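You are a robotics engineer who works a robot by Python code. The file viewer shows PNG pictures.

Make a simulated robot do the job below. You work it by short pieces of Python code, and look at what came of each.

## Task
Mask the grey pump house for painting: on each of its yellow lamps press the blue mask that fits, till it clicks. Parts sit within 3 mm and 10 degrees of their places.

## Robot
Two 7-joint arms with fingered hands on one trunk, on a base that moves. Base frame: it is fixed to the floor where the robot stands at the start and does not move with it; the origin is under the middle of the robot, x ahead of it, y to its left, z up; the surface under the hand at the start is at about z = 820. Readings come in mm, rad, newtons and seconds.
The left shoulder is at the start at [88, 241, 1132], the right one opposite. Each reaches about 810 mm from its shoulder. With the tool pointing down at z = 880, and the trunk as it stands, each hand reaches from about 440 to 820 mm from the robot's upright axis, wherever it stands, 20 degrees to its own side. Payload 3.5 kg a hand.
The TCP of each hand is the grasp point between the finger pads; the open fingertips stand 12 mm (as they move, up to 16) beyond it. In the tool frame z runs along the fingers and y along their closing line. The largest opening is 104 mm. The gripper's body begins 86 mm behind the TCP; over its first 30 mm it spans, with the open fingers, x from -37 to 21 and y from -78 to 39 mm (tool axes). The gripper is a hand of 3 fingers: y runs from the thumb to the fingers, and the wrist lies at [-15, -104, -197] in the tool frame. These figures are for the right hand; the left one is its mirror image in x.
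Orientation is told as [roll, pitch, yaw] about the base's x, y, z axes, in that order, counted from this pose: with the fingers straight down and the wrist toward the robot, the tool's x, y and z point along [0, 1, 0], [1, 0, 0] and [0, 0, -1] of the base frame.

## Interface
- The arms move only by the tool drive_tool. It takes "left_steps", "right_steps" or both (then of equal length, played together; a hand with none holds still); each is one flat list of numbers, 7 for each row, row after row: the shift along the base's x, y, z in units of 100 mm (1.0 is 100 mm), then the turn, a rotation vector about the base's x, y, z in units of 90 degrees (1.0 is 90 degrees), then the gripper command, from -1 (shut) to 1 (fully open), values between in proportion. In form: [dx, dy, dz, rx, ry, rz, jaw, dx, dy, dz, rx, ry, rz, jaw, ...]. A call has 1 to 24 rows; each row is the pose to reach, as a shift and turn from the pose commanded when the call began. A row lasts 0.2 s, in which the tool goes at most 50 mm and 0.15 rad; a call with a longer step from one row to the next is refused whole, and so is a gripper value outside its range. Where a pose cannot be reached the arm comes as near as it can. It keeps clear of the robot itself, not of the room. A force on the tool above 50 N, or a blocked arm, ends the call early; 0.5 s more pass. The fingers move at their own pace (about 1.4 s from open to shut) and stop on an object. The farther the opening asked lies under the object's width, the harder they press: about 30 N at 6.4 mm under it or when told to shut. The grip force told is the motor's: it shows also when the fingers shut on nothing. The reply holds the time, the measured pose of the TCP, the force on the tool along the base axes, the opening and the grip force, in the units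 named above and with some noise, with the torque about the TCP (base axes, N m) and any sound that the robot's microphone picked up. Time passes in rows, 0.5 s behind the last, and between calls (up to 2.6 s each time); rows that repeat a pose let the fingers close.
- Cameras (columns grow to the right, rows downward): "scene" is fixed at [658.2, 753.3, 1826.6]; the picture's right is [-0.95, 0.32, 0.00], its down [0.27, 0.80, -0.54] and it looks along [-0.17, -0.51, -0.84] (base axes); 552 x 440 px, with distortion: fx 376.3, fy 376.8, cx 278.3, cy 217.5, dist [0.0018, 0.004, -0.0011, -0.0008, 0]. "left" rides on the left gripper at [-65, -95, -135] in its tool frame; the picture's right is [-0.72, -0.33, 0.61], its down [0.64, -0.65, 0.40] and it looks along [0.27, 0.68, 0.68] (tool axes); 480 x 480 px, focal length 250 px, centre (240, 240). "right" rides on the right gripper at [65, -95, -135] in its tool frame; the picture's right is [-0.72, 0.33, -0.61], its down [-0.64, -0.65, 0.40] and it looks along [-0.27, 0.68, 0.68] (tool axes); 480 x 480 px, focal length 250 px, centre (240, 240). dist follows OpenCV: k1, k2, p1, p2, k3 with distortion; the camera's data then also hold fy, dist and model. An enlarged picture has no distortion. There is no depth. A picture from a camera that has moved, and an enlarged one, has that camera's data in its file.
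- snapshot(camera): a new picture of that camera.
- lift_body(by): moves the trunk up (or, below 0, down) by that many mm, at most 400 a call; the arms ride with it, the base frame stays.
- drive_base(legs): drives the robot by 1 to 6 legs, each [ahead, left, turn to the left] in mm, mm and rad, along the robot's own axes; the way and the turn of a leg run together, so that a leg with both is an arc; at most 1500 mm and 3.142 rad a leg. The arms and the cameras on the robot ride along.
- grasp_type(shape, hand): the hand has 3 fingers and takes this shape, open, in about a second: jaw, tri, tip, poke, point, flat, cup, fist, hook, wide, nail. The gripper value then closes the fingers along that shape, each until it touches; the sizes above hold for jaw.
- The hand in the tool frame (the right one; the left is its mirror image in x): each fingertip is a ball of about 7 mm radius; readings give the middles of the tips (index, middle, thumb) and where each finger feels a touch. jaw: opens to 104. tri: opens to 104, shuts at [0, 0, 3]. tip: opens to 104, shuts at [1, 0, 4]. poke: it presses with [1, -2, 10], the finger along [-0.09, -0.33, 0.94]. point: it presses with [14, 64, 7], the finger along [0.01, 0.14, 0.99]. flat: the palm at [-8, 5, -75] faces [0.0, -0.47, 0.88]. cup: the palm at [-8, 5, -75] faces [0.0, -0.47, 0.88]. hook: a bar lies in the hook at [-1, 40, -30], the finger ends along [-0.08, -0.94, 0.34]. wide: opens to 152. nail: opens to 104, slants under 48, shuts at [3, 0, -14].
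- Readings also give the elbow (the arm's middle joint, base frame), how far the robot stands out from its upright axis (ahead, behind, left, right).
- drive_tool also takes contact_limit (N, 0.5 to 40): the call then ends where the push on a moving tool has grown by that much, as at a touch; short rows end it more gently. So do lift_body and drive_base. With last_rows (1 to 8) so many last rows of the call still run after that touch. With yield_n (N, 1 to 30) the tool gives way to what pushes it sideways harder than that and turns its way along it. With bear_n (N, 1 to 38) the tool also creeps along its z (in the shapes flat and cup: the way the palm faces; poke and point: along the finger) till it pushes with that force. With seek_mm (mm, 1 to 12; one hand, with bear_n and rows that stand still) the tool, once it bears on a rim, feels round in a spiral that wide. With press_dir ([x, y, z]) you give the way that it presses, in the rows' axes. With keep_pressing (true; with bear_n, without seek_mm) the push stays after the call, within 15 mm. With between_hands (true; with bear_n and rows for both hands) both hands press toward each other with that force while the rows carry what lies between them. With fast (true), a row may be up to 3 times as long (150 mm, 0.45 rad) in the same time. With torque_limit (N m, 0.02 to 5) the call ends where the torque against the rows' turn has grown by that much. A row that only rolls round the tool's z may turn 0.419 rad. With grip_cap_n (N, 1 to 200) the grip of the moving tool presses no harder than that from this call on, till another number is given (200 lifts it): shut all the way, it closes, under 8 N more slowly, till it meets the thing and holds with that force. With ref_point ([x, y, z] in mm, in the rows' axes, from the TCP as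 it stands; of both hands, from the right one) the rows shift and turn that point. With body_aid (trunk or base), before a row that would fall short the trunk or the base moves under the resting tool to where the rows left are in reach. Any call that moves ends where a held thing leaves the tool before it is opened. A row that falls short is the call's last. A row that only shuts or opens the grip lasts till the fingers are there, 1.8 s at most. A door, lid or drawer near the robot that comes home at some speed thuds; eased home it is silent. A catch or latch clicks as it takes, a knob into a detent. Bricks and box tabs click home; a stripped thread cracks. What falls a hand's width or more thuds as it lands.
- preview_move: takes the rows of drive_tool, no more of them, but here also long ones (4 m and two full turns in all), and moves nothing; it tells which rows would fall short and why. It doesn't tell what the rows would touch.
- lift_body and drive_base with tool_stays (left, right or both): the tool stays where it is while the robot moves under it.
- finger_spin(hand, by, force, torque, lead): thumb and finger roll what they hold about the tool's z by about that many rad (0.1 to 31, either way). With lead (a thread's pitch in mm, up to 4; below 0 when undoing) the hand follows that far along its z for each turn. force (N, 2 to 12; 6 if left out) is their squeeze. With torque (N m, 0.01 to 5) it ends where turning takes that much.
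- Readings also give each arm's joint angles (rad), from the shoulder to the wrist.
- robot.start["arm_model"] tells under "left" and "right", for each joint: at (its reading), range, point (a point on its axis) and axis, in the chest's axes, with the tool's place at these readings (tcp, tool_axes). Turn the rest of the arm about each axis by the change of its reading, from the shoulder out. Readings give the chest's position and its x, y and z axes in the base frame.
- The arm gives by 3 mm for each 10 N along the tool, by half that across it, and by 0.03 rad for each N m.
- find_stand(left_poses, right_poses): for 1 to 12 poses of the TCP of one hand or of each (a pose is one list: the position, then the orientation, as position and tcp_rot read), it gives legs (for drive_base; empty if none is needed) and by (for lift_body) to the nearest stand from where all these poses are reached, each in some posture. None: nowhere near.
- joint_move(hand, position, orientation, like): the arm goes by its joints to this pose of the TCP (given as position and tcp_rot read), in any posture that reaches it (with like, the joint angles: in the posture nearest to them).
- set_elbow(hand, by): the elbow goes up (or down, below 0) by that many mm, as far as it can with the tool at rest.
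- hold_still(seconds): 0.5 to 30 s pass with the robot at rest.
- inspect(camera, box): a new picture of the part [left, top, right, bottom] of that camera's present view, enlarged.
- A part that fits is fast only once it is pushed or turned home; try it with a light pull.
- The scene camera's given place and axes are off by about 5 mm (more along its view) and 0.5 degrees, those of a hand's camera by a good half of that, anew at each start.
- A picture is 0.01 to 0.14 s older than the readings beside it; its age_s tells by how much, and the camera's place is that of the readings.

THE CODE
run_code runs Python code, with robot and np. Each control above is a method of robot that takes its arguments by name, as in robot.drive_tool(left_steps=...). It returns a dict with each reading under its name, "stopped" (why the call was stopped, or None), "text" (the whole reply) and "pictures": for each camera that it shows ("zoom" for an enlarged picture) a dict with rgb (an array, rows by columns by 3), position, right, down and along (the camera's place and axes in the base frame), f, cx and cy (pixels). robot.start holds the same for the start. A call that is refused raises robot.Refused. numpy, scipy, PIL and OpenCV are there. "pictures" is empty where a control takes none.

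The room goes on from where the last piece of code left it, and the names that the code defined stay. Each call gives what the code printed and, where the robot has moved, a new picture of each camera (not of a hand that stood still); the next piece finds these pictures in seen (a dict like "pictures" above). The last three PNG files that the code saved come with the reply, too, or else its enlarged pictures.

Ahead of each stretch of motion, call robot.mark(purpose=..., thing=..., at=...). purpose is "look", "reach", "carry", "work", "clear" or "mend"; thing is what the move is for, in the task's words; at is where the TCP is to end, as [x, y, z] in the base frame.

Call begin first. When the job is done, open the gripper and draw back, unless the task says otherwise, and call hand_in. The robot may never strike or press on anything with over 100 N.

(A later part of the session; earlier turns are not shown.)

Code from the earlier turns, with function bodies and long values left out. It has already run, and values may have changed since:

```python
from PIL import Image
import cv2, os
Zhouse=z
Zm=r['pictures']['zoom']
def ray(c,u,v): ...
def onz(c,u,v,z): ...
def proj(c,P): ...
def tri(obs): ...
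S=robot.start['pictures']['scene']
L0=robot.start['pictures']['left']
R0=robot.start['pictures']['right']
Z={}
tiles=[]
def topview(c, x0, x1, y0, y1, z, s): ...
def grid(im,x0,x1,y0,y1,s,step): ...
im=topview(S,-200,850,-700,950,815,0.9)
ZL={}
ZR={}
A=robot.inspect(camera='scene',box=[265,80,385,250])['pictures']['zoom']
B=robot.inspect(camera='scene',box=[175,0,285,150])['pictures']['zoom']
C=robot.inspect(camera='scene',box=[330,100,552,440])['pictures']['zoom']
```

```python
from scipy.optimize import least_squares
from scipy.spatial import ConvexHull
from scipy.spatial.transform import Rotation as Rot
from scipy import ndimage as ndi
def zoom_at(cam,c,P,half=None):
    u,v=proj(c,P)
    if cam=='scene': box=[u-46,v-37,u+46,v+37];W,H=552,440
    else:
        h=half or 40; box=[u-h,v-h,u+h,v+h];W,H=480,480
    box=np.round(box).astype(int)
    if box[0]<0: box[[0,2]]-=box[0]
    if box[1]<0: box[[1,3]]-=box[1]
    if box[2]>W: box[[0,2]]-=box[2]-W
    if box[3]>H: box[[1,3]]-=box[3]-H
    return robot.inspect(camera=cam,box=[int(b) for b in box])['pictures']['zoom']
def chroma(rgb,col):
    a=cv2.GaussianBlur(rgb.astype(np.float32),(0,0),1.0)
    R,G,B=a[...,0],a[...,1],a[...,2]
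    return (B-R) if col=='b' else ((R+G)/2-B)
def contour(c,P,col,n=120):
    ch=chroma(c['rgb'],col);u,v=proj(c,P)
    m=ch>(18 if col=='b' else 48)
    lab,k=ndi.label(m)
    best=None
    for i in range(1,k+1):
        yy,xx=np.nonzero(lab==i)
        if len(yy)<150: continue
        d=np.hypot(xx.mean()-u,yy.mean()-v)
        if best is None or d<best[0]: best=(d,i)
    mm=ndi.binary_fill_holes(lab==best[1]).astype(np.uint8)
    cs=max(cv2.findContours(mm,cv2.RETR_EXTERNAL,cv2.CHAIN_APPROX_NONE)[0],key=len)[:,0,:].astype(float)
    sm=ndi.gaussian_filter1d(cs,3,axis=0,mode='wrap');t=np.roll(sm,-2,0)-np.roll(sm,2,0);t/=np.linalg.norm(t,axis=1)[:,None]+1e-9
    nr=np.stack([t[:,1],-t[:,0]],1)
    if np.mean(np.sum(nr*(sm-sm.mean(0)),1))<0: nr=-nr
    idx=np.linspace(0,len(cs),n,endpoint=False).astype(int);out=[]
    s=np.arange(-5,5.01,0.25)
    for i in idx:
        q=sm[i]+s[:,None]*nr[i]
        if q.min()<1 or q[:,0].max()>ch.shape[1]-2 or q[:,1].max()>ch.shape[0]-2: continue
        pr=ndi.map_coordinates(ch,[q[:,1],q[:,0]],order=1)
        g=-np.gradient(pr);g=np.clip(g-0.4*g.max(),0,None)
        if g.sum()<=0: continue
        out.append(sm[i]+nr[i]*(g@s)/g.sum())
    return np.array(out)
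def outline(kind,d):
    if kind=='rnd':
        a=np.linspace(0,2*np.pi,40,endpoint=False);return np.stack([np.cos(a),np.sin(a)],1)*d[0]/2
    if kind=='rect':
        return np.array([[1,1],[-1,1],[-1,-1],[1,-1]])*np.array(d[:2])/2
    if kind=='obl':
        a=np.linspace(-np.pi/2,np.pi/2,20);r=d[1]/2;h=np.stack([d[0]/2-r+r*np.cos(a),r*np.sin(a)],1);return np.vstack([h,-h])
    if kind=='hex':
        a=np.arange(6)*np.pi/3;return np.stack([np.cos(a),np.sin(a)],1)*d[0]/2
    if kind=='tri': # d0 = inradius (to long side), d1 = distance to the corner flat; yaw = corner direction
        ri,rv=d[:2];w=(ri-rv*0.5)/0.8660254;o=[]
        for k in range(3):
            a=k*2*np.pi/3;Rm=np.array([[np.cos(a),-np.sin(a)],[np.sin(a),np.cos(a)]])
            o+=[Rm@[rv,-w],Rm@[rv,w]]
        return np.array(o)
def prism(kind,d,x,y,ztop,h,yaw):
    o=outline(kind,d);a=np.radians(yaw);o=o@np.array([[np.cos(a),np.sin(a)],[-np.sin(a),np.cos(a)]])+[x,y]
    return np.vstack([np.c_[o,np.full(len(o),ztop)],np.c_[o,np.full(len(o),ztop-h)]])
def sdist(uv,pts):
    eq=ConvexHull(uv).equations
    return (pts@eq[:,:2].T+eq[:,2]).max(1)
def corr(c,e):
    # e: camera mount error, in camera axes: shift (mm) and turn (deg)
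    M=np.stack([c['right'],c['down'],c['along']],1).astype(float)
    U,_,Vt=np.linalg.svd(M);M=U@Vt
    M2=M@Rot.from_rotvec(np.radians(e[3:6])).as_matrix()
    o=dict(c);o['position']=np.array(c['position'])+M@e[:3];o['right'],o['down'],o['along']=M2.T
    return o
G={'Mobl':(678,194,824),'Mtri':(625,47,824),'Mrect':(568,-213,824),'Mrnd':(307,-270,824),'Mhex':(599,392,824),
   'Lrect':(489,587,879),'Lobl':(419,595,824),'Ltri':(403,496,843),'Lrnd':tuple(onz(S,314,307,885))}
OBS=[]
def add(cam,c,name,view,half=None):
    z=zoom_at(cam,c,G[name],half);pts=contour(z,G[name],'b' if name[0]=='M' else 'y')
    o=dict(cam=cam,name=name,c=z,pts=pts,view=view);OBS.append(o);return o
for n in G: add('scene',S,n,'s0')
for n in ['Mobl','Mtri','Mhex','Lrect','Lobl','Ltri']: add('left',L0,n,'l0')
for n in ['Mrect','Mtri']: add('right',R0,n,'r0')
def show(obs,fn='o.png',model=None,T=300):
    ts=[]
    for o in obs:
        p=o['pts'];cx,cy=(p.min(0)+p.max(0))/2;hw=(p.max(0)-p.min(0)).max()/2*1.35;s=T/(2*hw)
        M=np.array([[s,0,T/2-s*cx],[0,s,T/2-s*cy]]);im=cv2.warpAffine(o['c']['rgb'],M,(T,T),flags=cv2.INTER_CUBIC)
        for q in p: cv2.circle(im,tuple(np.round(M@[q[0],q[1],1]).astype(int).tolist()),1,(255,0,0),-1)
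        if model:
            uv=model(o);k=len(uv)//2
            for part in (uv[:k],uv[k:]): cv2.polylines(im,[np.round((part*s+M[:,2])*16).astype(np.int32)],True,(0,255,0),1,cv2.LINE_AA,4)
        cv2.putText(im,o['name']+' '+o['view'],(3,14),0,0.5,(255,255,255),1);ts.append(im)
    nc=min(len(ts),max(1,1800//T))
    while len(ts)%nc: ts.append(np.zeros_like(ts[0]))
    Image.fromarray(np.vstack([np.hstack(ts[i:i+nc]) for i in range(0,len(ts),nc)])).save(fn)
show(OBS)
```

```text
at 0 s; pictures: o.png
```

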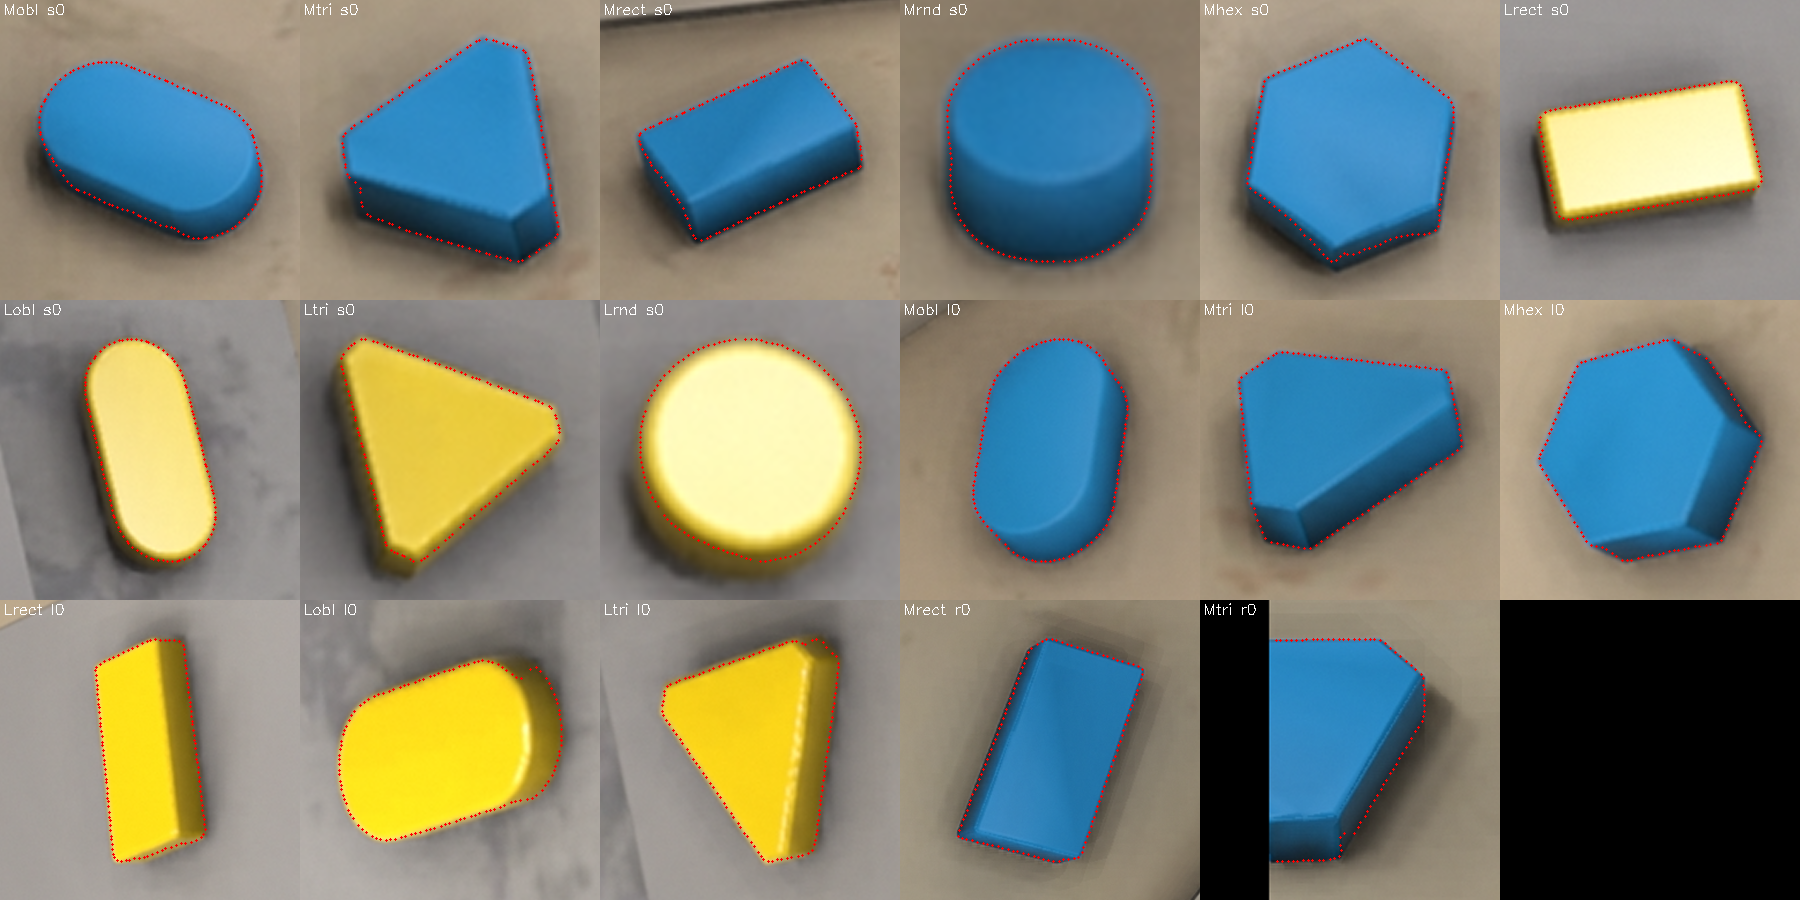

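```python
def nchroma(rgb,col):
    a=cv2.GaussianBlur(rgb.astype(np.float32),(0,0),0.8)
    R,G_,B=a[...,0],a[...,1],a[...,2];I=(R+G_+B)/3
    return ((B-R) if col=='b' else ((R+G_)/2-B)),I
def contour(c,P,col,n=120,thr=None):
    ch,I=nchroma(c['rgb'],col);u,v=proj(c,P)
    nc=ch/(I+15)
    m=nc>(thr or (0.3 if col=='b' else 0.42))
    lab,k=ndi.label(m)
    best=None
    for i in range(1,k+1):
        yy,xx=np.nonzero(lab==i)
        if len(yy)<150: continue
        d=np.hypot(xx.mean()-u,yy.mean()-v)
        if best is None or d<best[0]: best=(d,i)
    mm=ndi.binary_fill_holes(lab==best[1]).astype(np.uint8)
    hull=cv2.convexHull(np.argwhere(mm)[:,::-1].astype(np.int32))
    cs=max(cv2.findContours(mm,cv2.RETR_EXTERNAL,cv2.CHAIN_APPROX_NONE)[0],key=len)[:,0,:].astype(float)
    sm=ndi.gaussian_filter1d(cs,2.5,axis=0,mode='wrap');t=np.roll(sm,-2,0)-np.roll(sm,2,0);t/=np.linalg.norm(t,axis=1)[:,None]+1e-9
    nr=np.stack([t[:,1],-t[:,0]],1)
    if np.mean(np.sum(nr*(sm-sm.mean(0)),1))<0: nr=-nr
    idx=np.linspace(0,len(cs),n,endpoint=False).astype(int);out=[]
    s=np.arange(-3.5,3.51,0.25)
    for i in idx:
        q=sm[i]+s[:,None]*nr[i]
        if q.min()<1 or q[:,0].max()>ch.shape[1]-2 or q[:,1].max()>ch.shape[0]-2: continue
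        pr=ndi.map_coordinates(ch,[q[:,1],q[:,0]],order=1)
        g=-np.gradient(pr);g=np.clip(g-0.5*g.max(),0,None)
        if g.sum()<=0: continue
        out.append(sm[i]+nr[i]*(g@s)/g.sum())
    return np.array(out)
for o in OBS: o['pts']=contour(o['c'],G[o['name']],'b' if o['name'][0]=='M' else 'y')
PAR={'scene':np.zeros(6),'left':np.zeros(6),'right':np.zeros(6),'hM':np.array([13.]),'hL':np.array([7.]),'zM':np.array([828.]),
 'Mobl':np.array([678,194,-38,44,23.]),'Mtri':np.array([625,47,-5,13,20.]),'Mrect':np.array([568,-213,15,41,23.]),'Mrnd':np.array([307,-270,0,24,0.]),'Mhex':np.array([599,392,0,36,0.]),
 'Lrect':np.array([489,587,-9,35,17,880.]),'Lobl':np.array([419,595,81,38,17,826.]),'Ltri':np.array([403,496,170,10,17,845.]),'Lrnd':np.array([465,490,0,18,0,885.])}
SIG={'scene':np.array([3,3,5,.4,.4,.4]),'left':np.array([2,2,3,.25,.25,.25]),'right':np.array([2,2,3,.25,.25,.25])}
def objpts(Pm,n):
    p=Pm[n]
    if n[0]=='M': return prism(n[1:],p[3:5],p[0],p[1],Pm['zM'][0],Pm['hM'][0],p[2])
    return prism(n[1:],p[3:5],p[0],p[1],p[5],Pm['hL'][0],p[2])
def modeluv(o,Pm=None):
    Pm=Pm or PAR
    return proj(corr(o['c'],Pm[o['cam']]),objpts(Pm,o['name']))
def bundle(obs,free,extra=None):
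    x0=np.concatenate([PAR[k] for k in free]);sz=np.cumsum([0]+[len(PAR[k]) for k in free])
    def un(x):
        Pm=dict(PAR)
        for i,k in enumerate(free): Pm[k]=x[sz[i]:sz[i+1]]
        return Pm
    def f(x):
        Pm=un(x);r=[]
        for o in obs:
            d=sdist(modeluv(o,Pm),o['pts']);d=np.sign(d)*np.sqrt(2*np.log1p(d**2/2))
            r.append(d*o.get('w',0.25))
        for k in free:
            if k in SIG: r.append(Pm[k]/SIG[k])
        if extra: r.append(extra(Pm))
        r.append((x-x0)*1e-3)
        return np.concatenate(r)
    s=least_squares(f,x0,diff_step=None,max_nfev=40)
    PAR.update(un(s.x));cov=np.linalg.inv(s.jac.T@s.jac);sd=np.sqrt(np.diag(cov))
    with np.printoptions(precision=2):
        for i,k in enumerate(free): print(k,PAR[k],'+-',np.minimum(sd[sz[i]:sz[i+1]],99))
    print([(o['name'],o['view'],round(float(np.sqrt(np.mean(sdist(modeluv(o),o['pts'])**2))),2)) for o in obs])
import time;t=time.time()
bundle(OBS,list(PAR),extra=lambda Pm:np.array([(Pm['Lrnd'][5]-885)/10]))
print(time.time()-t)
show(OBS,model=modeluv)
```

```text
scene [ 1.18 -1.58  0.4   0.29 -0.16 -0.37] +- [2.54 2.5  4.44 0.13 0.14 0.19]
left [-0.88  0.55  2.74 -0.06 -0.13  0.11] +- [1.7  1.63 1.89 0.18 0.17 0.13]
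right [ 0.71  0.55  0.07 -0.1   0.1   0.1 ] +- [1.78 1.79 2.37 0.22 0.22 0.18]
hM [12.52] +- [0.45]
hL [8.29] +- [0.52]
zM [833.74] +- [3.12]
Mobl [675.33 194.96 -42.74  43.91  23.72] +- [2.54 1.85 1.02 0.51 0.42]
Mtri [625.25  50.    -6.07  12.22  17.95] +- [2.38 1.98 0.65 0.15 0.2 ]
Mrect [ 567.82 -216.34   14.63   39.92   22.9 ] +- [2.41 2.73 0.56 0.39 0.3 ]
Mrnd [ 311.91 -272.62   -2.9    23.87   -0.  ] +- [ 2.49  3.19 31.81  0.62 99.  ]
Mhex [597.57 390.51   4.66  37.6   -0.  ] +- [ 2.41  2.13  1.31  0.38 99.  ]
Lrect [486.29 582.09  -9.34  33.15  15.69 891.71] +- [2.37 2.8  0.78 0.38 0.39 2.83]
Lobl [418.2  589.33  81.27  36.86  16.95 838.71] +- [2.43 2.92 0.89 0.55 0.3  3.11]
Ltri [403.28 491.38 170.88   8.66  14.67 855.09] +- [2.27 2.47 0.89 0.15 0.28 3.03]
Lrnd [467.71 569.81  20.73 197.2    0.   884.94] +- [16.33 99.    5.56 99.   99.   10.  ]
[('Mobl', 's0', 0.35), ('Mtri', 's0', 0.21), ('Mrect', 's0', 1.08), ('Mrnd', 's0', 0.12), ('Mhex', 's0', 1.12), ('Lrect', 's0', 0.25), ('Lobl', 's0', 0.76), ('Ltri', 's0', 1.55), ('Lrnd', 's0', 16.69), ('Mobl', 'l0', 0.2), ('Mtri', 'l0', 0.22), ('Mhex', 'l0', 0.35), ('Lrect', 'l0', 0.27), ('Lobl', 'l0', 0.93), ('Ltri', 'l0', 0.56), ('Mrect', 'r0', 0.43), ('Mtri', 'r0', 1.02)]
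20.447224378585815
at 0 s; pictures: o.png
```

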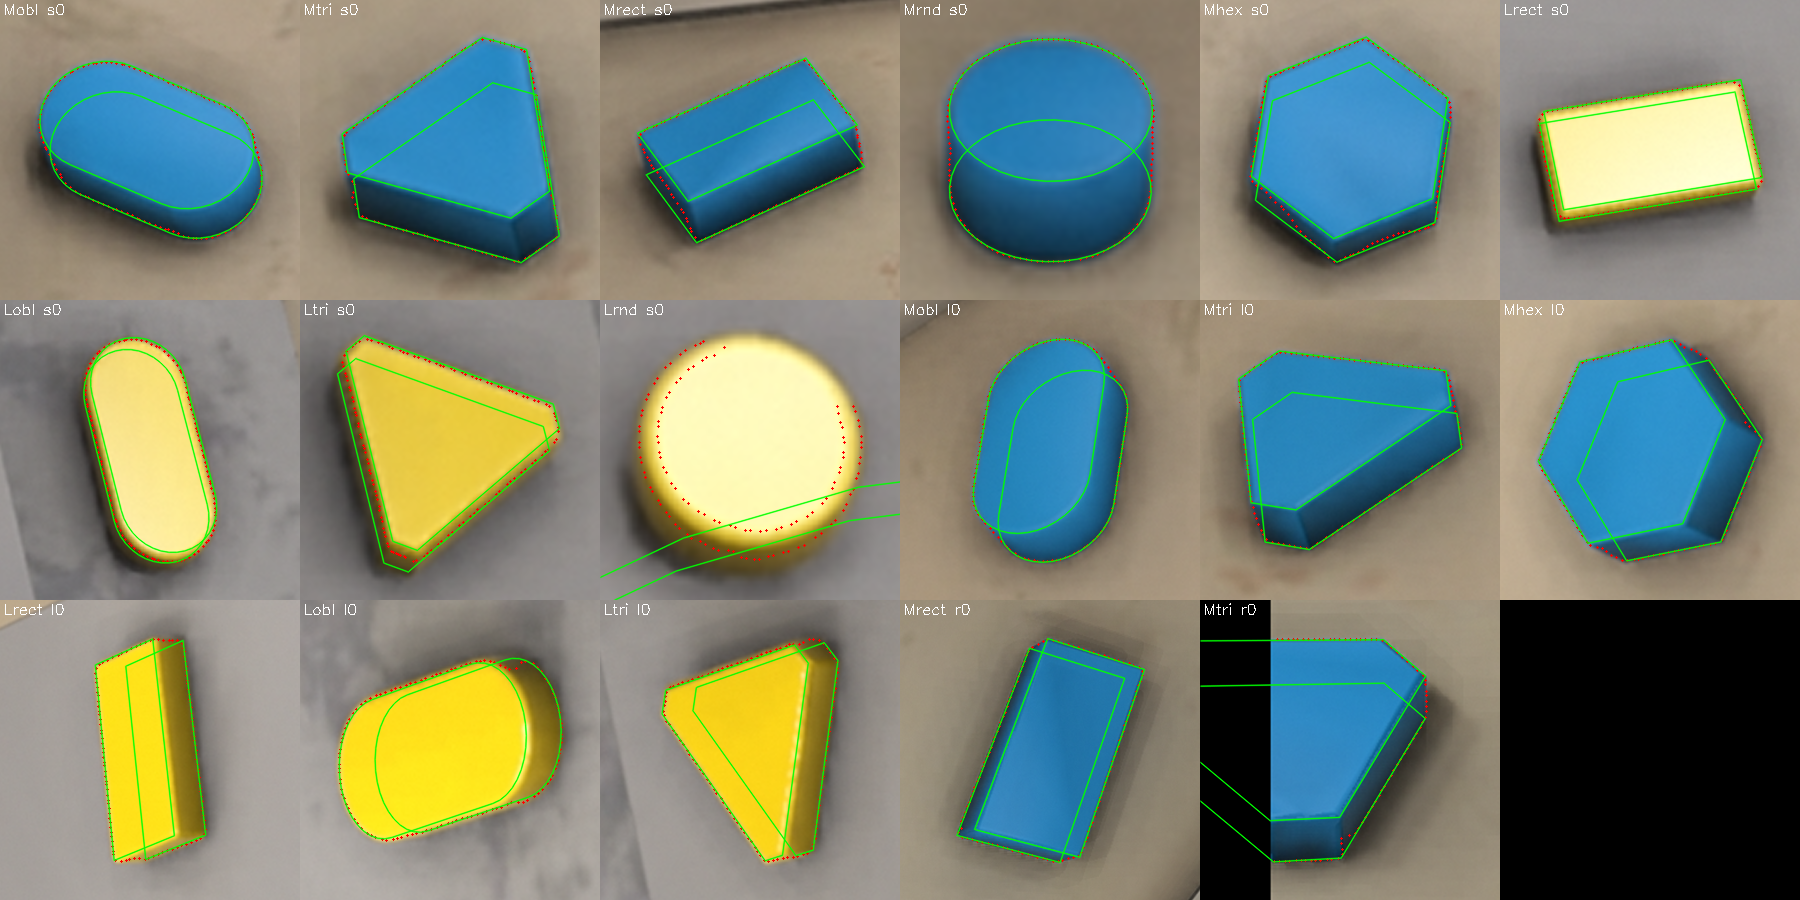

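```python
cs=lambda c:corr(c,PAR['scene']);cl=lambda c:corr(c,PAR['left']);cr=lambda c:corr(c,PAR['right'])
PAR['Lrnd']=np.array([*onz(cs(Z['Lrnd']),276,221,890)[:2],0,17,0,890.])
a0=np.radians(-9.3);nv=np.array([np.cos(a0),np.sin(a0),0]);uv_=np.array([-np.sin(a0),np.cos(a0),0])
def nu(P): P=np.array(P,float);return np.array([P[0]*nv[0]+P[1]*nv[1],P[0]*uv_[0]+P[1]*uv_[1],P[2] if len(P)>2 else 0])
print('wall L',nu(onz(cl(ZL['masks']),1,423/1.6,821)),nu(onz(cl(ZL['masks']),(1405-768)/1.6,1,821)),nu(onz(cl(ZL['masks']),(1100-768)/1.6,203/1.6,821)))
print('wall R',nu(onz(cr(ZR['b']),2/1.6,35/1.6,821)),nu(onz(cr(ZR['a']),575/1.6,0,821)),nu(onz(cr(ZR['a']),767/1.6,190/1.6,821)))
print('wall S',nu(onz(cs(Zm),131,10,821)),nu(onz(cs(Zm),146,430,821)))
for k in PAR:
    if k[0]=='M' or k[0]=='L': print(k,nu([*PAR[k][:2],0]))
H=cl(ZL['house']);Zh=cs(Zhouse)
for a,b in [((45,282),(212,372)),((58,486),(318,354)),((275,404),(283,194)),((404,411),(277,174)),((443,589),(347,162)),((599,543),(328,81))]:
    X,e=tri([(H,a[0]/1.6,a[1]/1.6),(Zh,*b)]);print('house',X,nu(X),e)
print('house foot',nu(onz(H,357/1.6,388/1.6,830)),nu(onz(H,140/1.6,462/1.6,830)))
print('card sign base',nu(onz(cr(ZR['b']),(975-768)/1.6,682/1.6,821)),nu(onz(cr(ZR['b']),(1160-768)/1.6,435/1.6,821)))
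Bc=cs(B);Ac=cs(A)
p0=onz(Bc,644/2,792/2,821);print('card foot',p0,nu(p0),nu(onz(Bc,585/2,372/2,821)))
def onu(c,u,v,U):
    p,d=ray(c,u,v);return p+d*(U-p@uv_)/(d@uv_)
U=nu(p0)[1]
print('card edge',nu(onu(Bc,325/2,465/2,U)),nu(onu(Bc,480/2,625/2,U)))
X,e=tri([(Ac,487/2,555/2),(cl(ZL['masks']),(1095-768)/1.6,655/1.6)]);print('lights top',X,nu(X),e)
X2=onz(Ac,366/2,73/2,X[2]);print(X2,nu(X2),nu(onu(Ac,681/2,762/2,nu(X)[1])))
print('front edge',nu(onz(cs(C),820/2,810/2,821)),nu(onz(cs(C),640/2,310/2,821)),'side table',nu(onz(cs(C),1100/2,763/2,821)))
def onn(c,u,v,N):
    p,d=ray(c,u,v);return p+d*(N-p@nv)/(d@nv)
print('boxes foot',nu(onz(Ac,172/2,405/2,821)),nu(onz(Ac,165/2,325/2,821)))
for N in (440,): print('billboard',nu(onn(Ac,220/2,180/2,N)),'tower',nu(onn(Ac,247/2,280/2,N)),'flood',nu(onn(Ac,305/2,652/2,N)))
```

```text
wall L [688.1 485.3 821. ] [684.4 115.3 821. ] [686.5 270.5 821. ]
wall R [686.7 258.7 821. ] [ 687.5 -101.8  821. ] [ 687.8 -166.2  821. ]
wall S [685.4  50.2 821. ] [688.3 504.  821. ]
Mobl [634.9 301.5   0. ]
Mtri [609.  150.4   0. ]
Mrect [ 595.3 -121.7    0. ]
Mrnd [ 351.9 -218.6    0. ]
Mhex [526.6 481.9   0. ]
Lrect [385.8 653.    0. ]
Lobl [317.5 649.2   0. ]
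Ltri [318.6 550.1   0. ]
Lrnd [383.7 536.4   0. ]
house [529.4 630.6 880.3] [420.5 707.9 880.3] [1.3, 1.3]
house [462.3 641.3 881.3] [352.6 707.6 881.3] [0.4, 0.4]
house [444.8 540.  880.3] [351.7 604.8 880.3] [0.3, 0.3]
house [433.6 517.6 841.9] [344.2 580.9 841.9] [1.1, 1.1]
house [384.  524.9 842.7] [294.2 580.1 842.7] [0.0, 0.0]
house [373.8 465.9 844.9] [293.6 520.1 844.9] [0.4, 0.4]
house foot [356.5 607.5 830. ] [359.1 716.5 830. ]
card sign base [ 487.4 -171.   821. ] [ 679.8 -170.1  821. ]
card foot [ 454.4 -248.4  821. ] [ 488.6 -171.7  821. ] [ 485.5 -599.7  821. ]
card edge [ 637.4 -171.7 1078.4] [ 571.8 -171.7  964. ]
lights top [ 403.4  249.4 1100.8] [ 357.8  311.4 1100.8] [0.1, 0.1]
[ 346.6  -86.4 1100.8] [ 356.   -29.2 1100.8] [229.3 311.4 884.4]
front edge [107.7 814.4 821. ] [108.8 264.4 821. ] side table [-167.6  817.4  821. ]
boxes foot [477.9 -53.3 821. ] [ 474.  -127.5  821. ]
billboard [ 440.   -32.8 1031.9] tower [ 440.    88.9 1070.8] flood [ 440.   290.9 1010.5]
at 0 s; pictures: none, as the robot has not moved
```

```python
T0=np.array([[0,1,0],[1,0,0],[0,0,-1.]]).T
def Rtool(rpy): return Rot.from_euler('xyz',rpy).as_matrix()@T0
st=robot.start
pR=np.array(st['right_position']);RR=Rtool(st['right_tcp_rot'])
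F=robot.inspect(camera='scene',box=[175,30,267,104])['pictures']['zoom']
F2=robot.inspect(camera='right',box=[150,160,400,410])['pictures']['zoom']
im=cv2.resize(F['rgb'],None,fx=2,fy=2,interpolation=cv2.INTER_CUBIC)
im2=cv2.resize(F2['rgb'],None,fx=2,fy=2,interpolation=cv2.INTER_CUBIC)
for q in st['right_fingertips']:
    u=proj(cs(F),pR+RR@q)*2+.5;cv2.circle(im,(int(u[0]),int(u[1])),3,(255,0,0),-1)
    u=proj(cr(F2),pR+RR@q)*2+.5;cv2.circle(im2,(int(u[0]),int(u[1])),3,(255,0,0),-1)
Image.fromarray(im).save('a.png');Image.fromarray(im2).save('b.png')
```

```text
at 0 s; pictures: a.png, b.png
```

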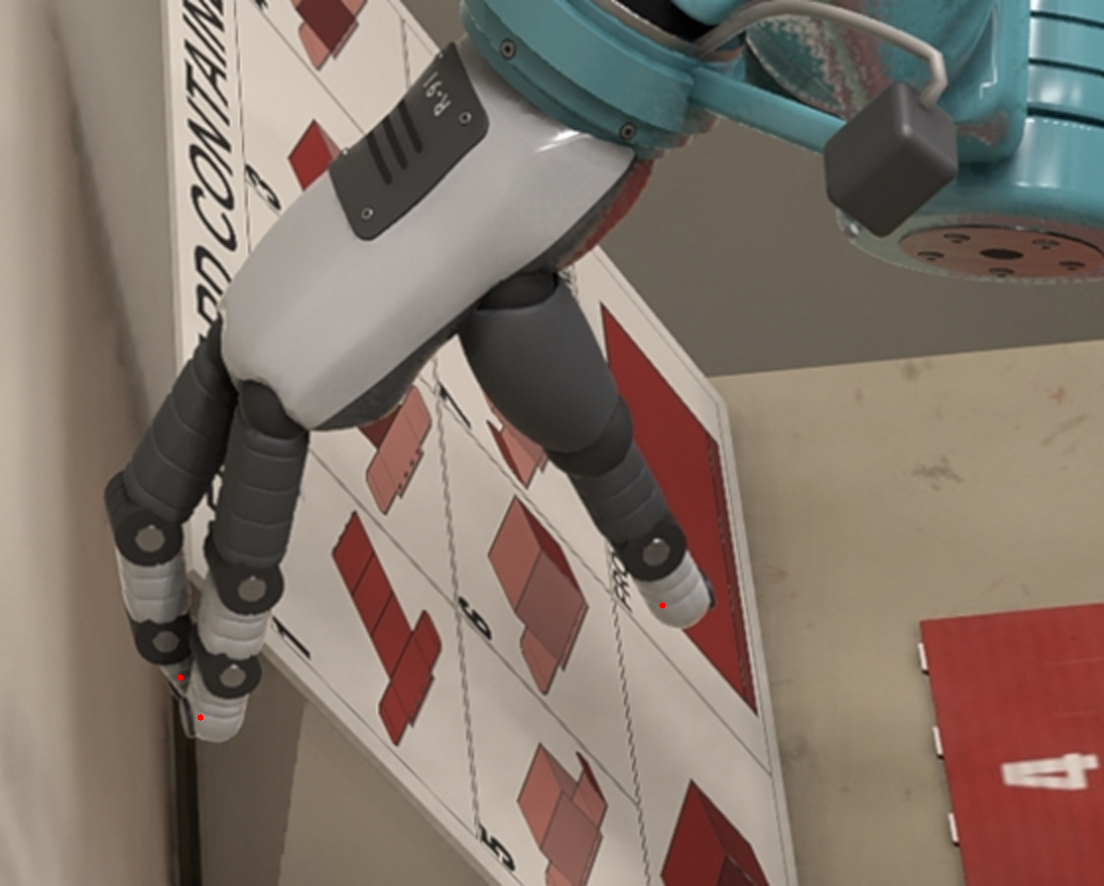

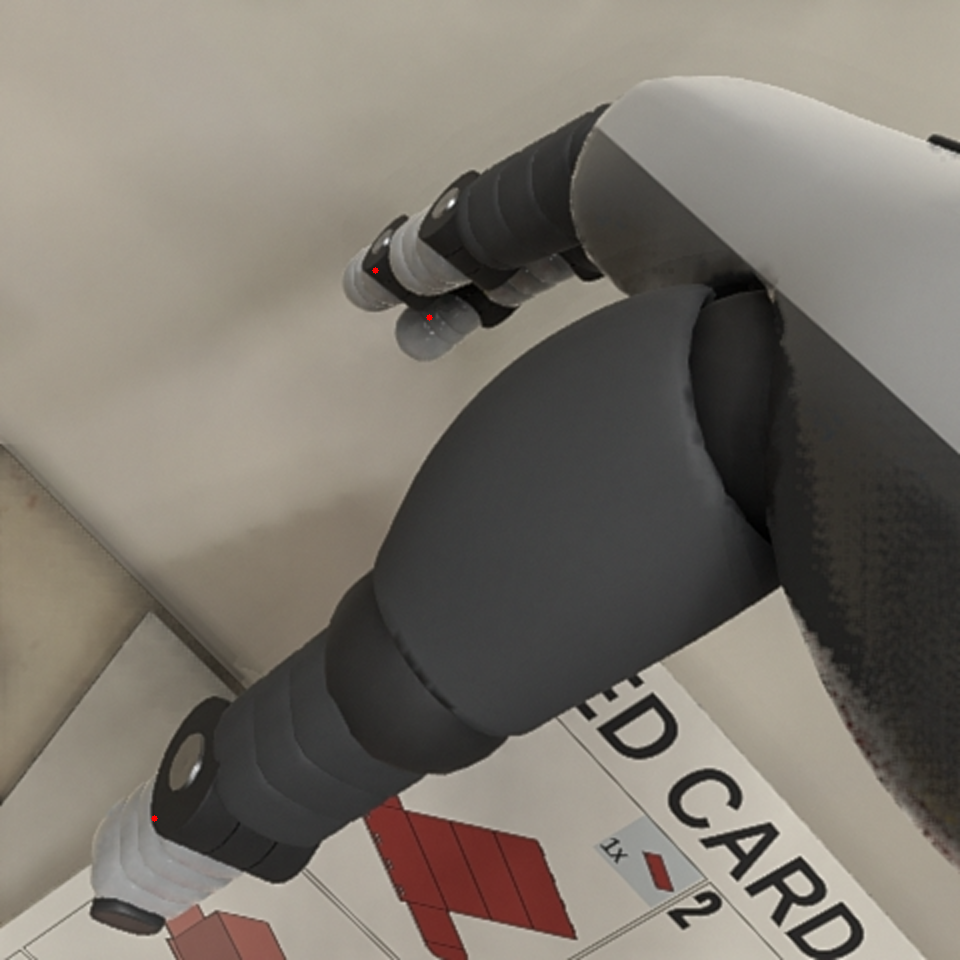

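```python
pL=np.array(st['left_position']);RL=Rtool(st['left_tcp_rot'])
FL=robot.inspect(camera='scene',box=[275,130,367,204])['pictures']['zoom']
FL2=robot.inspect(camera='left',box=[80,160,330,410])['pictures']['zoom']
def ball(im,c,P,r,s,col=(255,0,0)):
    d=P-c['position'];d/=np.linalg.norm(d);a=np.cross(d,[0,0,1.]);a/=np.linalg.norm(a);b=np.cross(d,a)
    t=np.linspace(0,2*np.pi,40);uv=proj(c,P+r*(np.cos(t)[:,None]*a+np.sin(t)[:,None]*b))*s+(s-1)/2
    cv2.polylines(im,[np.round(uv*16).astype(np.int32)],True,col,1,cv2.LINE_AA,4)
up=lambda c,s:cv2.resize(c['rgb'],None,fx=s,fy=s,interpolation=cv2.INTER_CUBIC)
im=up(FL,2);im2=up(FL2,2);im3=up(F2,2)
for q in st['left_fingertips']:
    ball(im,FL,pL+RL@q,7,2);ball(im2,FL2,pL+RL@q,7,2)
for q in st['right_fingertips']:
    ball(im3,F2,pR+RR@q,7,2)
Image.fromarray(im).save('a.png');Image.fromarray(np.hstack([im2,im3])).save('b.png')
for c,p,R_ in ((FL2,pL,RL),(F2,pR,RR)):
    with np.printoptions(precision=3): print(R_.T@(c['position']-p),R_.T@c['right'],R_.T@c['down'],R_.T@c['along'],c['f'],c['cx'],c['cy'])
```

```text
[ -66.9    -96.132 -134.193] [-0.72  -0.327  0.612] [ 0.64  -0.654  0.403] [0.269 0.682 0.68 ] 480.1 307.2 153.6
[  64.265  -95.23  -135.255] [-0.72   0.328 -0.611] [-0.64  -0.654  0.403] [-0.267  0.682  0.681] 480.1 172.8 153.6
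at 0 s; pictures: a.png, b.png
```

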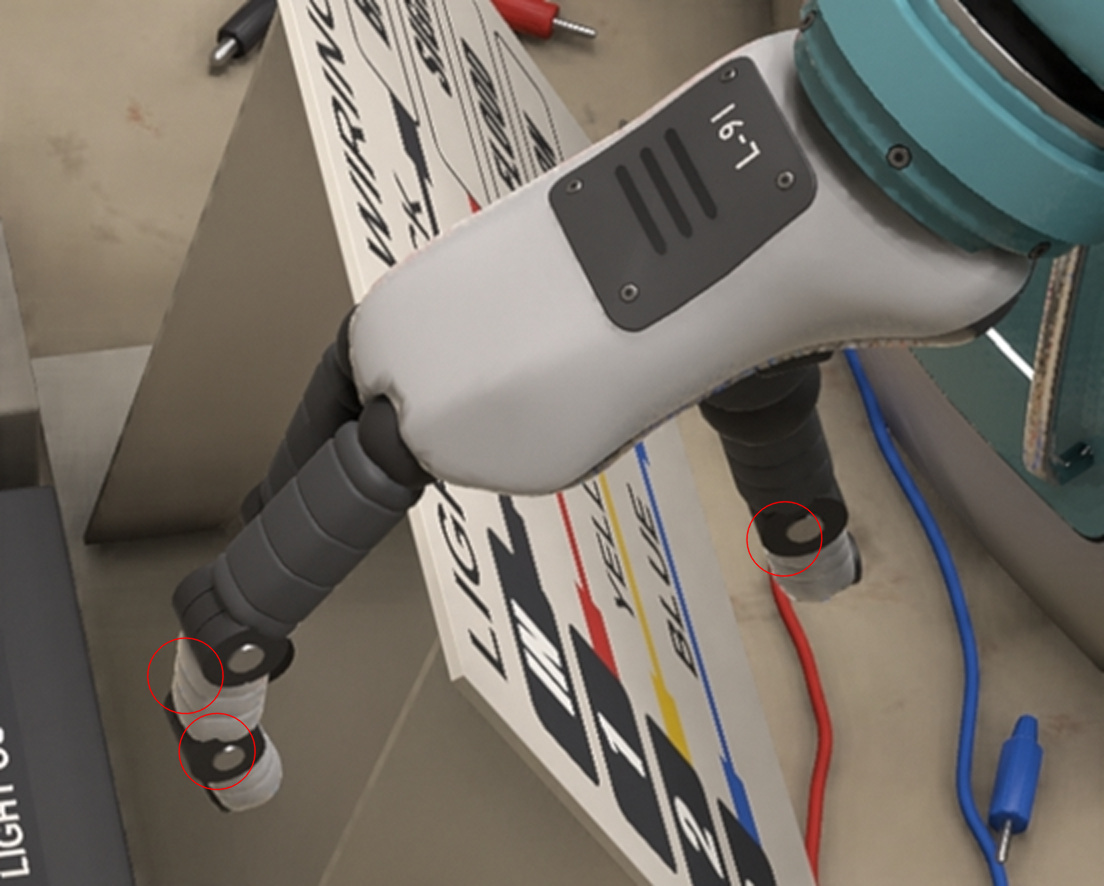

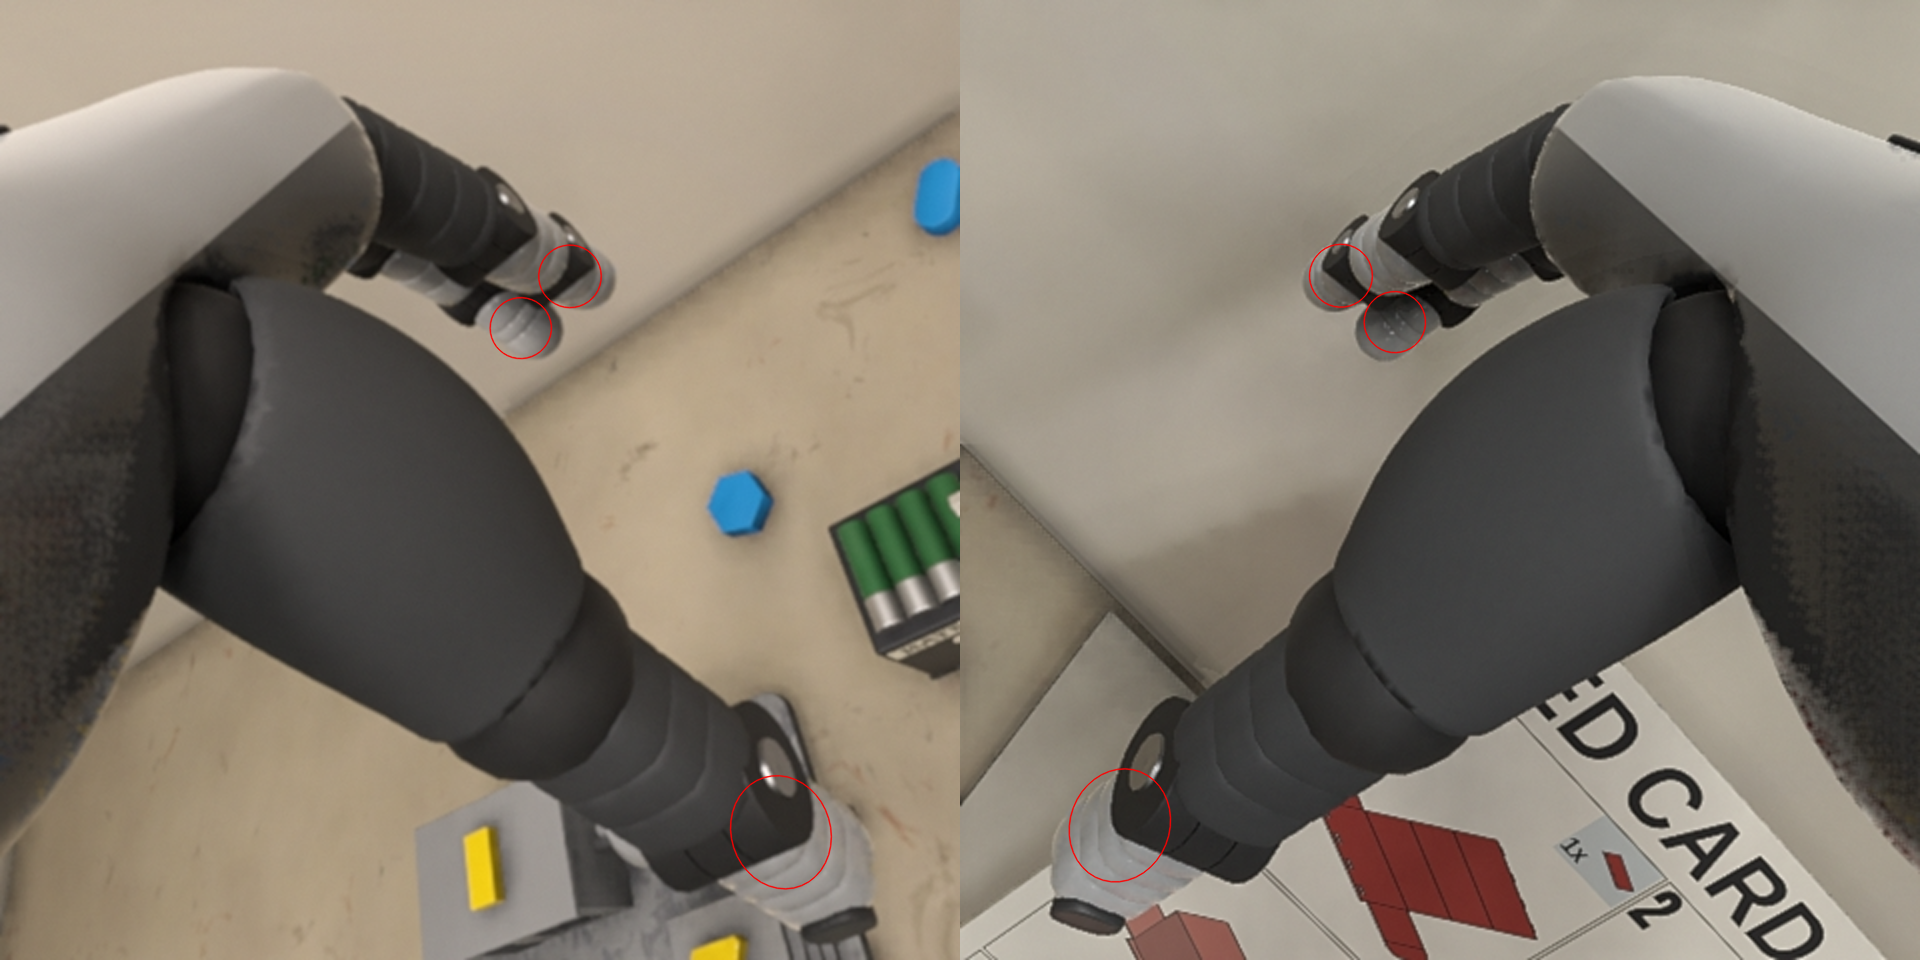

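```python
for n,a,b in [('PIP',(252,588),(445,203)),('DIP',(233,677),(381,244)),('thIP',(656,551),(186,761)),('idx tip',(217,715),(373,281)),('th tip',(683,601),(135,875))]:
    X,e=tri([(cs(F),a[0]/2,a[1]/2),(cr(F2),b[0]/2,b[1]/2)]);print(n,RR.T@(X-pR),e)
def onx(c,u,v,p0,R_,x):
    p,d=ray(c,u,v);p=R_.T@(p-p0);d=R_.T@d;return p+d*(x-p[0])/d[0]
for n,a,x in [('MCP',(270,405),12),('thbase',(515,300),0),('thMCP',(595,440),0),('midPIP',(148,538),-10),('midDIP',(166,640),-7),('cam',(890,160),65)]:
    print(n,onx(cs(F),a[0]/2,a[1]/2,pR,RR,x))
for i in range(4):
    r=robot.snapshot(camera='left');c=r['pictures']['left']
    with np.printoptions(precision=4): print(c['position'],c['along'],list(r.keys())[:6],r.get('left_position'))
```

```text
PIP [ 16.1  39.6 -37. ] [0.1, 0.1]
DIP [ 13.7  48.3 -12.3] [0.1, 0.1]
thIP [ 10.1 -57.8 -20.6] [0.1, 0.1]
idx tip [ 6.1 53.9  2.6] [0.5, 0.5]
th tip [ -1.7 -65.5   4.2] [0.5, 0.5]
MCP [ 12.   26.8 -80.4]
thbase [  0.  -34.  -86.6]
thMCP [  0.  -48.2 -46.7]
midPIP [-10.   59.4 -36.9]
midDIP [ -7.   60.9 -10.7]
cam [  65.  -109.2 -146.1]
[ 315.7  218.6 1293. ] [ 0.6835  0.2688 -0.6786] ['stopped', 'text', 'taken', 'pictures'] None
[ 315.7  218.6 1293. ] [ 0.6835  0.2688 -0.6786] ['stopped', 'text', 'taken', 'pictures'] None
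[ 315.7  218.6 1293. ] [ 0.6835  0.2688 -0.6786] ['stopped', 'text', 'taken', 'pictures'] None
[ 315.7  218.6 1293. ] [ 0.6835  0.2688 -0.6786] ['stopped', 'text', 'taken', 'pictures'] None
at 0 s; pictures: none, as the robot has not moved
```

```python
Cb=robot.inspect(camera='scene',box=[345,150,475,290])['pictures']['zoom']
g=(np.clip(up(Cb,2)/255.,0,1)**0.7*255).astype(np.uint8);Image.fromarray(g).save('a.png')
def XY(n,u,z): return (n*nv+u*uv_+np.array([0,0,z]))
def pose(n,u,z,psit): return [*map(float,XY(n,u,z)),0.,0.,float(np.radians(psit-9.3))]
PZ=dict(rect24=pose(595,-122,826,24),rect66=pose(595,-122,826,-66),rnd0=pose(352,-219,826,0),rnd60=pose(352,-219,826,-50),
 tri3=pose(609,150,826,3),tri63=pose(609,150,826,63),tri57=pose(609,150,826,-57),obl=pose(635,301.5,826,-33.4),
 Lrect0=pose(386,653,888,0),Lrect90=pose(386,653,888,90),Lrectm90=pose(386,653,888,-90),Lobl=pose(317.5,649,835,90),Ltri60=pose(318.6,550,851,60),Ltri120=pose(318.6,550,851,120),Ltrim120=pose(318.6,550,851,-120),Lrnd=pose(384,536,888,60),Lrnd0=pose(384,536,888,0))
for k,p in PZ.items():
    a=robot.find_stand(right_poses=[p]);b=robot.find_stand(left_poses=[p])
    print(k,'R',a.get('legs'),a.get('by'),'| L',b.get('legs'),b.get('by'))
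print(a['text'])
print(robot.find_stand(right_poses=[PZ[k] for k in ['rect24','rnd0','tri63','obl','Lrect0','Lobl','Ltri120','Lrnd']])['text'])
```

```text
rect24 R [] 0.0 | L [[-75.0, -225.0, 0.0], [0.0, 0.0, -0.262]] 0.0
rect66 R [] 0.0 | L [[-75.0, -150.0, 0.0], [0.0, 0.0, -0.524]] 0.0
rnd0 R [] 100.0 | L [[-75.0, -75.0, 0.0]] 0.0
rnd60 R [] 100.0 | L [] 0.0
tri3 R [] -200.0 | L [] -100.0
tri63 R [] -200.0 | L [] -200.0
tri57 R [[0.0, 75.0, 0.0], [0.0, 0.0, 0.524]] 0.0 | L [] -200.0
obl R [[0.0, 0.0, 1.047]] 0.0 | L [] -200.0
Lrect0 R [[0.0, 525.0, 0.0]] 0.0 | L [] -100.0
Lrect90 R [[0.0, 525.0, 0.0]] 0.0 | L [] 0.0
Lrectm90 R [[0.0, 600.0, 0.0], [0.0, 0.0, 0.262]] 0.0 | L [[-75.0, 300.0, 0.0], [0.0, 0.0, -0.262]] -100.0
Lobl R [[-75.0, 450.0, 0.0]] -100.0 | L [] 0.0
Ltri60 R [[-75.0, 300.0, 0.0]] -100.0 | L [] 0.0
Ltri120 R [[-75.0, 300.0, 0.0], [0.0, 0.0, 0.262]] -100.0 | L [] 0.0
Ltrim120 R [[0.0, 600.0, 0.0]] 0.0 | L [] -200.0
Lrnd R [[0.0, 150.0, 0.0], [0.0, 0.0, 0.524]] 0.0 | L [] 0.0
Lrnd0 R [[-75.0, 375.0, 0.0]] -100.0 | L [] 0.0
legs: [[-75.0, 375.0, 0.0]]
by: -100.0
legs: [[0.0, 150.0, 0.0], [0.0, 0.0, 1.047]]
by: 0.0
at 0 s; pictures: scene, a.png
```

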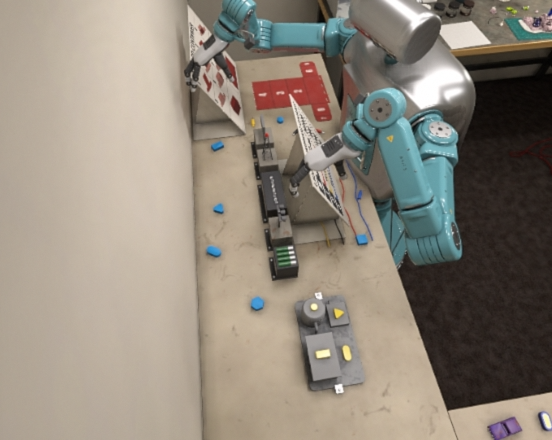

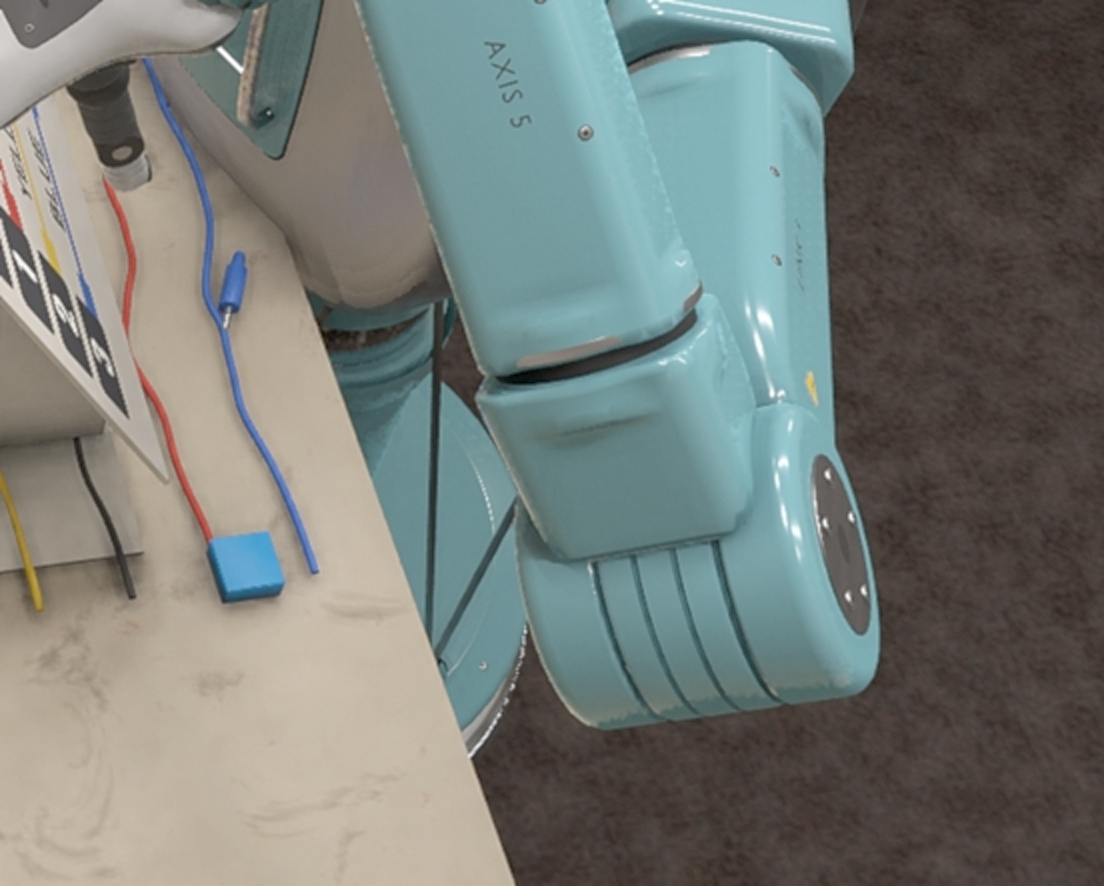

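```python
AM=robot.start['arm_model']
def rotm(ax,a):
    x,y,z=ax;c,s=np.cos(a),np.sin(a);C_=1-c
    return np.array([[c+x*x*C_,x*y*C_-z*s,x*z*C_+y*s],[y*x*C_+z*s,c+y*y*C_,y*z*C_-x*s],[z*x*C_-y*s,z*y*C_+x*s,c+z*z*C_]])
AMn={h:dict(at=np.array(AM[h]['at']),pt=np.array(AM[h]['point']),ax=np.array(AM[h]['axis'])/np.linalg.norm(AM[h]['axis'],axis=1)[:,None],rng=np.array(AM[h]['range']),tcp=np.array(AM[h]['tcp']),R=np.array(AM[h]['tool_axes']).T) for h in AM}
def fk(h,q,ch):
    m=AMn[h];R_=ch[1].copy();t=ch[0].copy();P=[];Ax=[]
    for i in range(7):
        P.append(R_@m['pt'][i]+t);Ax.append(R_@m['ax'][i])
        Ri=rotm(m['ax'][i],q[i]-m['at'][i]);t=t+R_@(m['pt'][i]-Ri@m['pt'][i]);R_=R_@Ri
    return R_@m['tcp']+t,R_@m['R'],np.array(P),np.array(Ax)
def ik(h,p,Rt,ch,q0,it=60,elbow=None):
    q=np.array(q0,float);rg=AMn[h]['rng']
    for k in range(it):
        t,R_,P,Ax=fk(h,q,ch)
        e=np.r_[(p-t)/300,Rot.from_matrix(Rt@R_.T).as_rotvec()]
        if np.linalg.norm(e)<1e-3 and k>0: return q,True
        J=np.vstack([np.cross(Ax,t-P).T/300,Ax.T])
        act=np.ones(7)
        for _ in range(3):
            Ja=J*act;dq=Ja.T@np.linalg.solve(Ja@Ja.T+2e-3*np.eye(6),e)
            bad=((q<=rg[:,0]+0.021)&(dq<0))|((q>=rg[:,1]-0.021)&(dq>0))
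            if not bad.any(): break
            act[bad]=0
        dq*=min(1,0.4/(np.abs(dq).max()+1e-9));q=np.clip(q+dq,rg[:,0]+0.02,rg[:,1]-0.02)
    return q,False
def chest_of(r): return np.array(r['chest position'],float),np.array(r['chest axes'],float).T
t,R_,P,Ax=fk('right',st['right_joint angles'],chest_of(st));print(t,st['right_position'],P)
# obstacle point cloud in base frame
def quad(a,b,c,step=12):
    a,b,c=map(np.array,(a,b,c));n1=int(np.linalg.norm(b-a)/step)+2;n2=int(np.linalg.norm(c-a)/step)+2
    return [XY(*(a+(b-a)*s+(c-a)*t_)) for s in np.linspace(0,1,n1) for t_ in np.linspace(0,1,n2)]
OB={'lights':quad((229,-29,884),(357,-29,1101),(229,311,884))+quad((357,20,1101),(400,20,821),(357,260,1101)),
    'card':quad((488,-171,821),(650,-171,1100),(488,-600,821)),
    'boxes':quad((410,-130,875),(465,-130,875),(410,420,875))+quad((436,-130,875),(436,-130,995),(436,20,875))+quad((436,235,875),(436,235,950),(436,300,875)),
    'house':quad((352,605,882),(421,605,882),(352,708,882),6)+quad((357,608,830),(357,608,882),(357,705,830),6)+[XY(384+30*np.cos(a),536+30*np.sin(a),z) for a in np.arange(0,6.28,.2) for z in (850,860,870,880)]}
from scipy.spatial import cKDTree
TR={k:cKDTree(np.array(v)) for k,v in OB.items()}
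def seg(a,b,r,n=10): return [np.r_[a+(b-a)*s,r] for s in np.linspace(0,1,n)]
def body(h,q,ch):
    t,R_,P,Ax=fk(h,q,ch);sx=1 if h=='right' else -1
    w=lambda x,y,z:t+R_@[sx*x,y,z]
    arm=seg(P[1],P[3],55)+seg(P[3],P[5],55)+seg(P[5],P[6],52,3)
    hand=seg(P[6],w(-12,-45,-125),42,4)+seg(w(-10,-40,-125),w(-5,12,-95),28,4)+[np.r_[w(68,-108,-147),24]]
    return np.array(arm),np.array(hand)
def clear(h,q,ch):
    o=[]
    for s in body(h,q,ch):
        d={k:(TR[k].query(s[:,:3])[0]-s[:,3]).min() for k in TR};d['wall']=(687-s[:,:3]@nv-s[:,3]).min()
        k=min(d,key=d.get);o.append((round(float(d[k])),k))
    return o
print(clear('right',st['right_joint angles'],chest_of(st)),clear('left',st['left_joint angles'],chest_of(st)))
r=robot.preview_move(right_steps=[0,0.5,0.5,0,0,0,1, 0,1.5,0.5,0,0,0.3,1]);print(r)
```

```text
[ 554.2 -196.2 1106. ] [555.2, -194.1, 1106.6] [[  87.3 -174.9 1131.6]
 [  87.3 -241.9 1131.6]
 [ 163.5 -288.6 1117. ]
 [ 354.6 -381.7 1103.1]
 [ 403.3 -334.3 1167.5]
 [ 449.9 -211.1 1303.4]
 [ 483.  -211.1 1259.4]]
[(124, 'wall'), (68, 'wall')] [(174, 'lights'), (131, 'lights')]
{'stopped': None, 'text': 'every row is in reach\nright fingertips at the last pose, as now bent (base frame): [[604.0, -13.0, 1154.0], [613.0, -28.0, 1153.0], [503.0, -72.0, 1155.0]]', 'every row is in reach': '', 'right fingertips at the last pose, as now bent (base frame)': [[604.0, -13.0, 1154.0], [613.0, -28.0, 1153.0], [503.0, -72.0, 1155.0]], 'pictures': {}}
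at 0 s; pictures: scene
```

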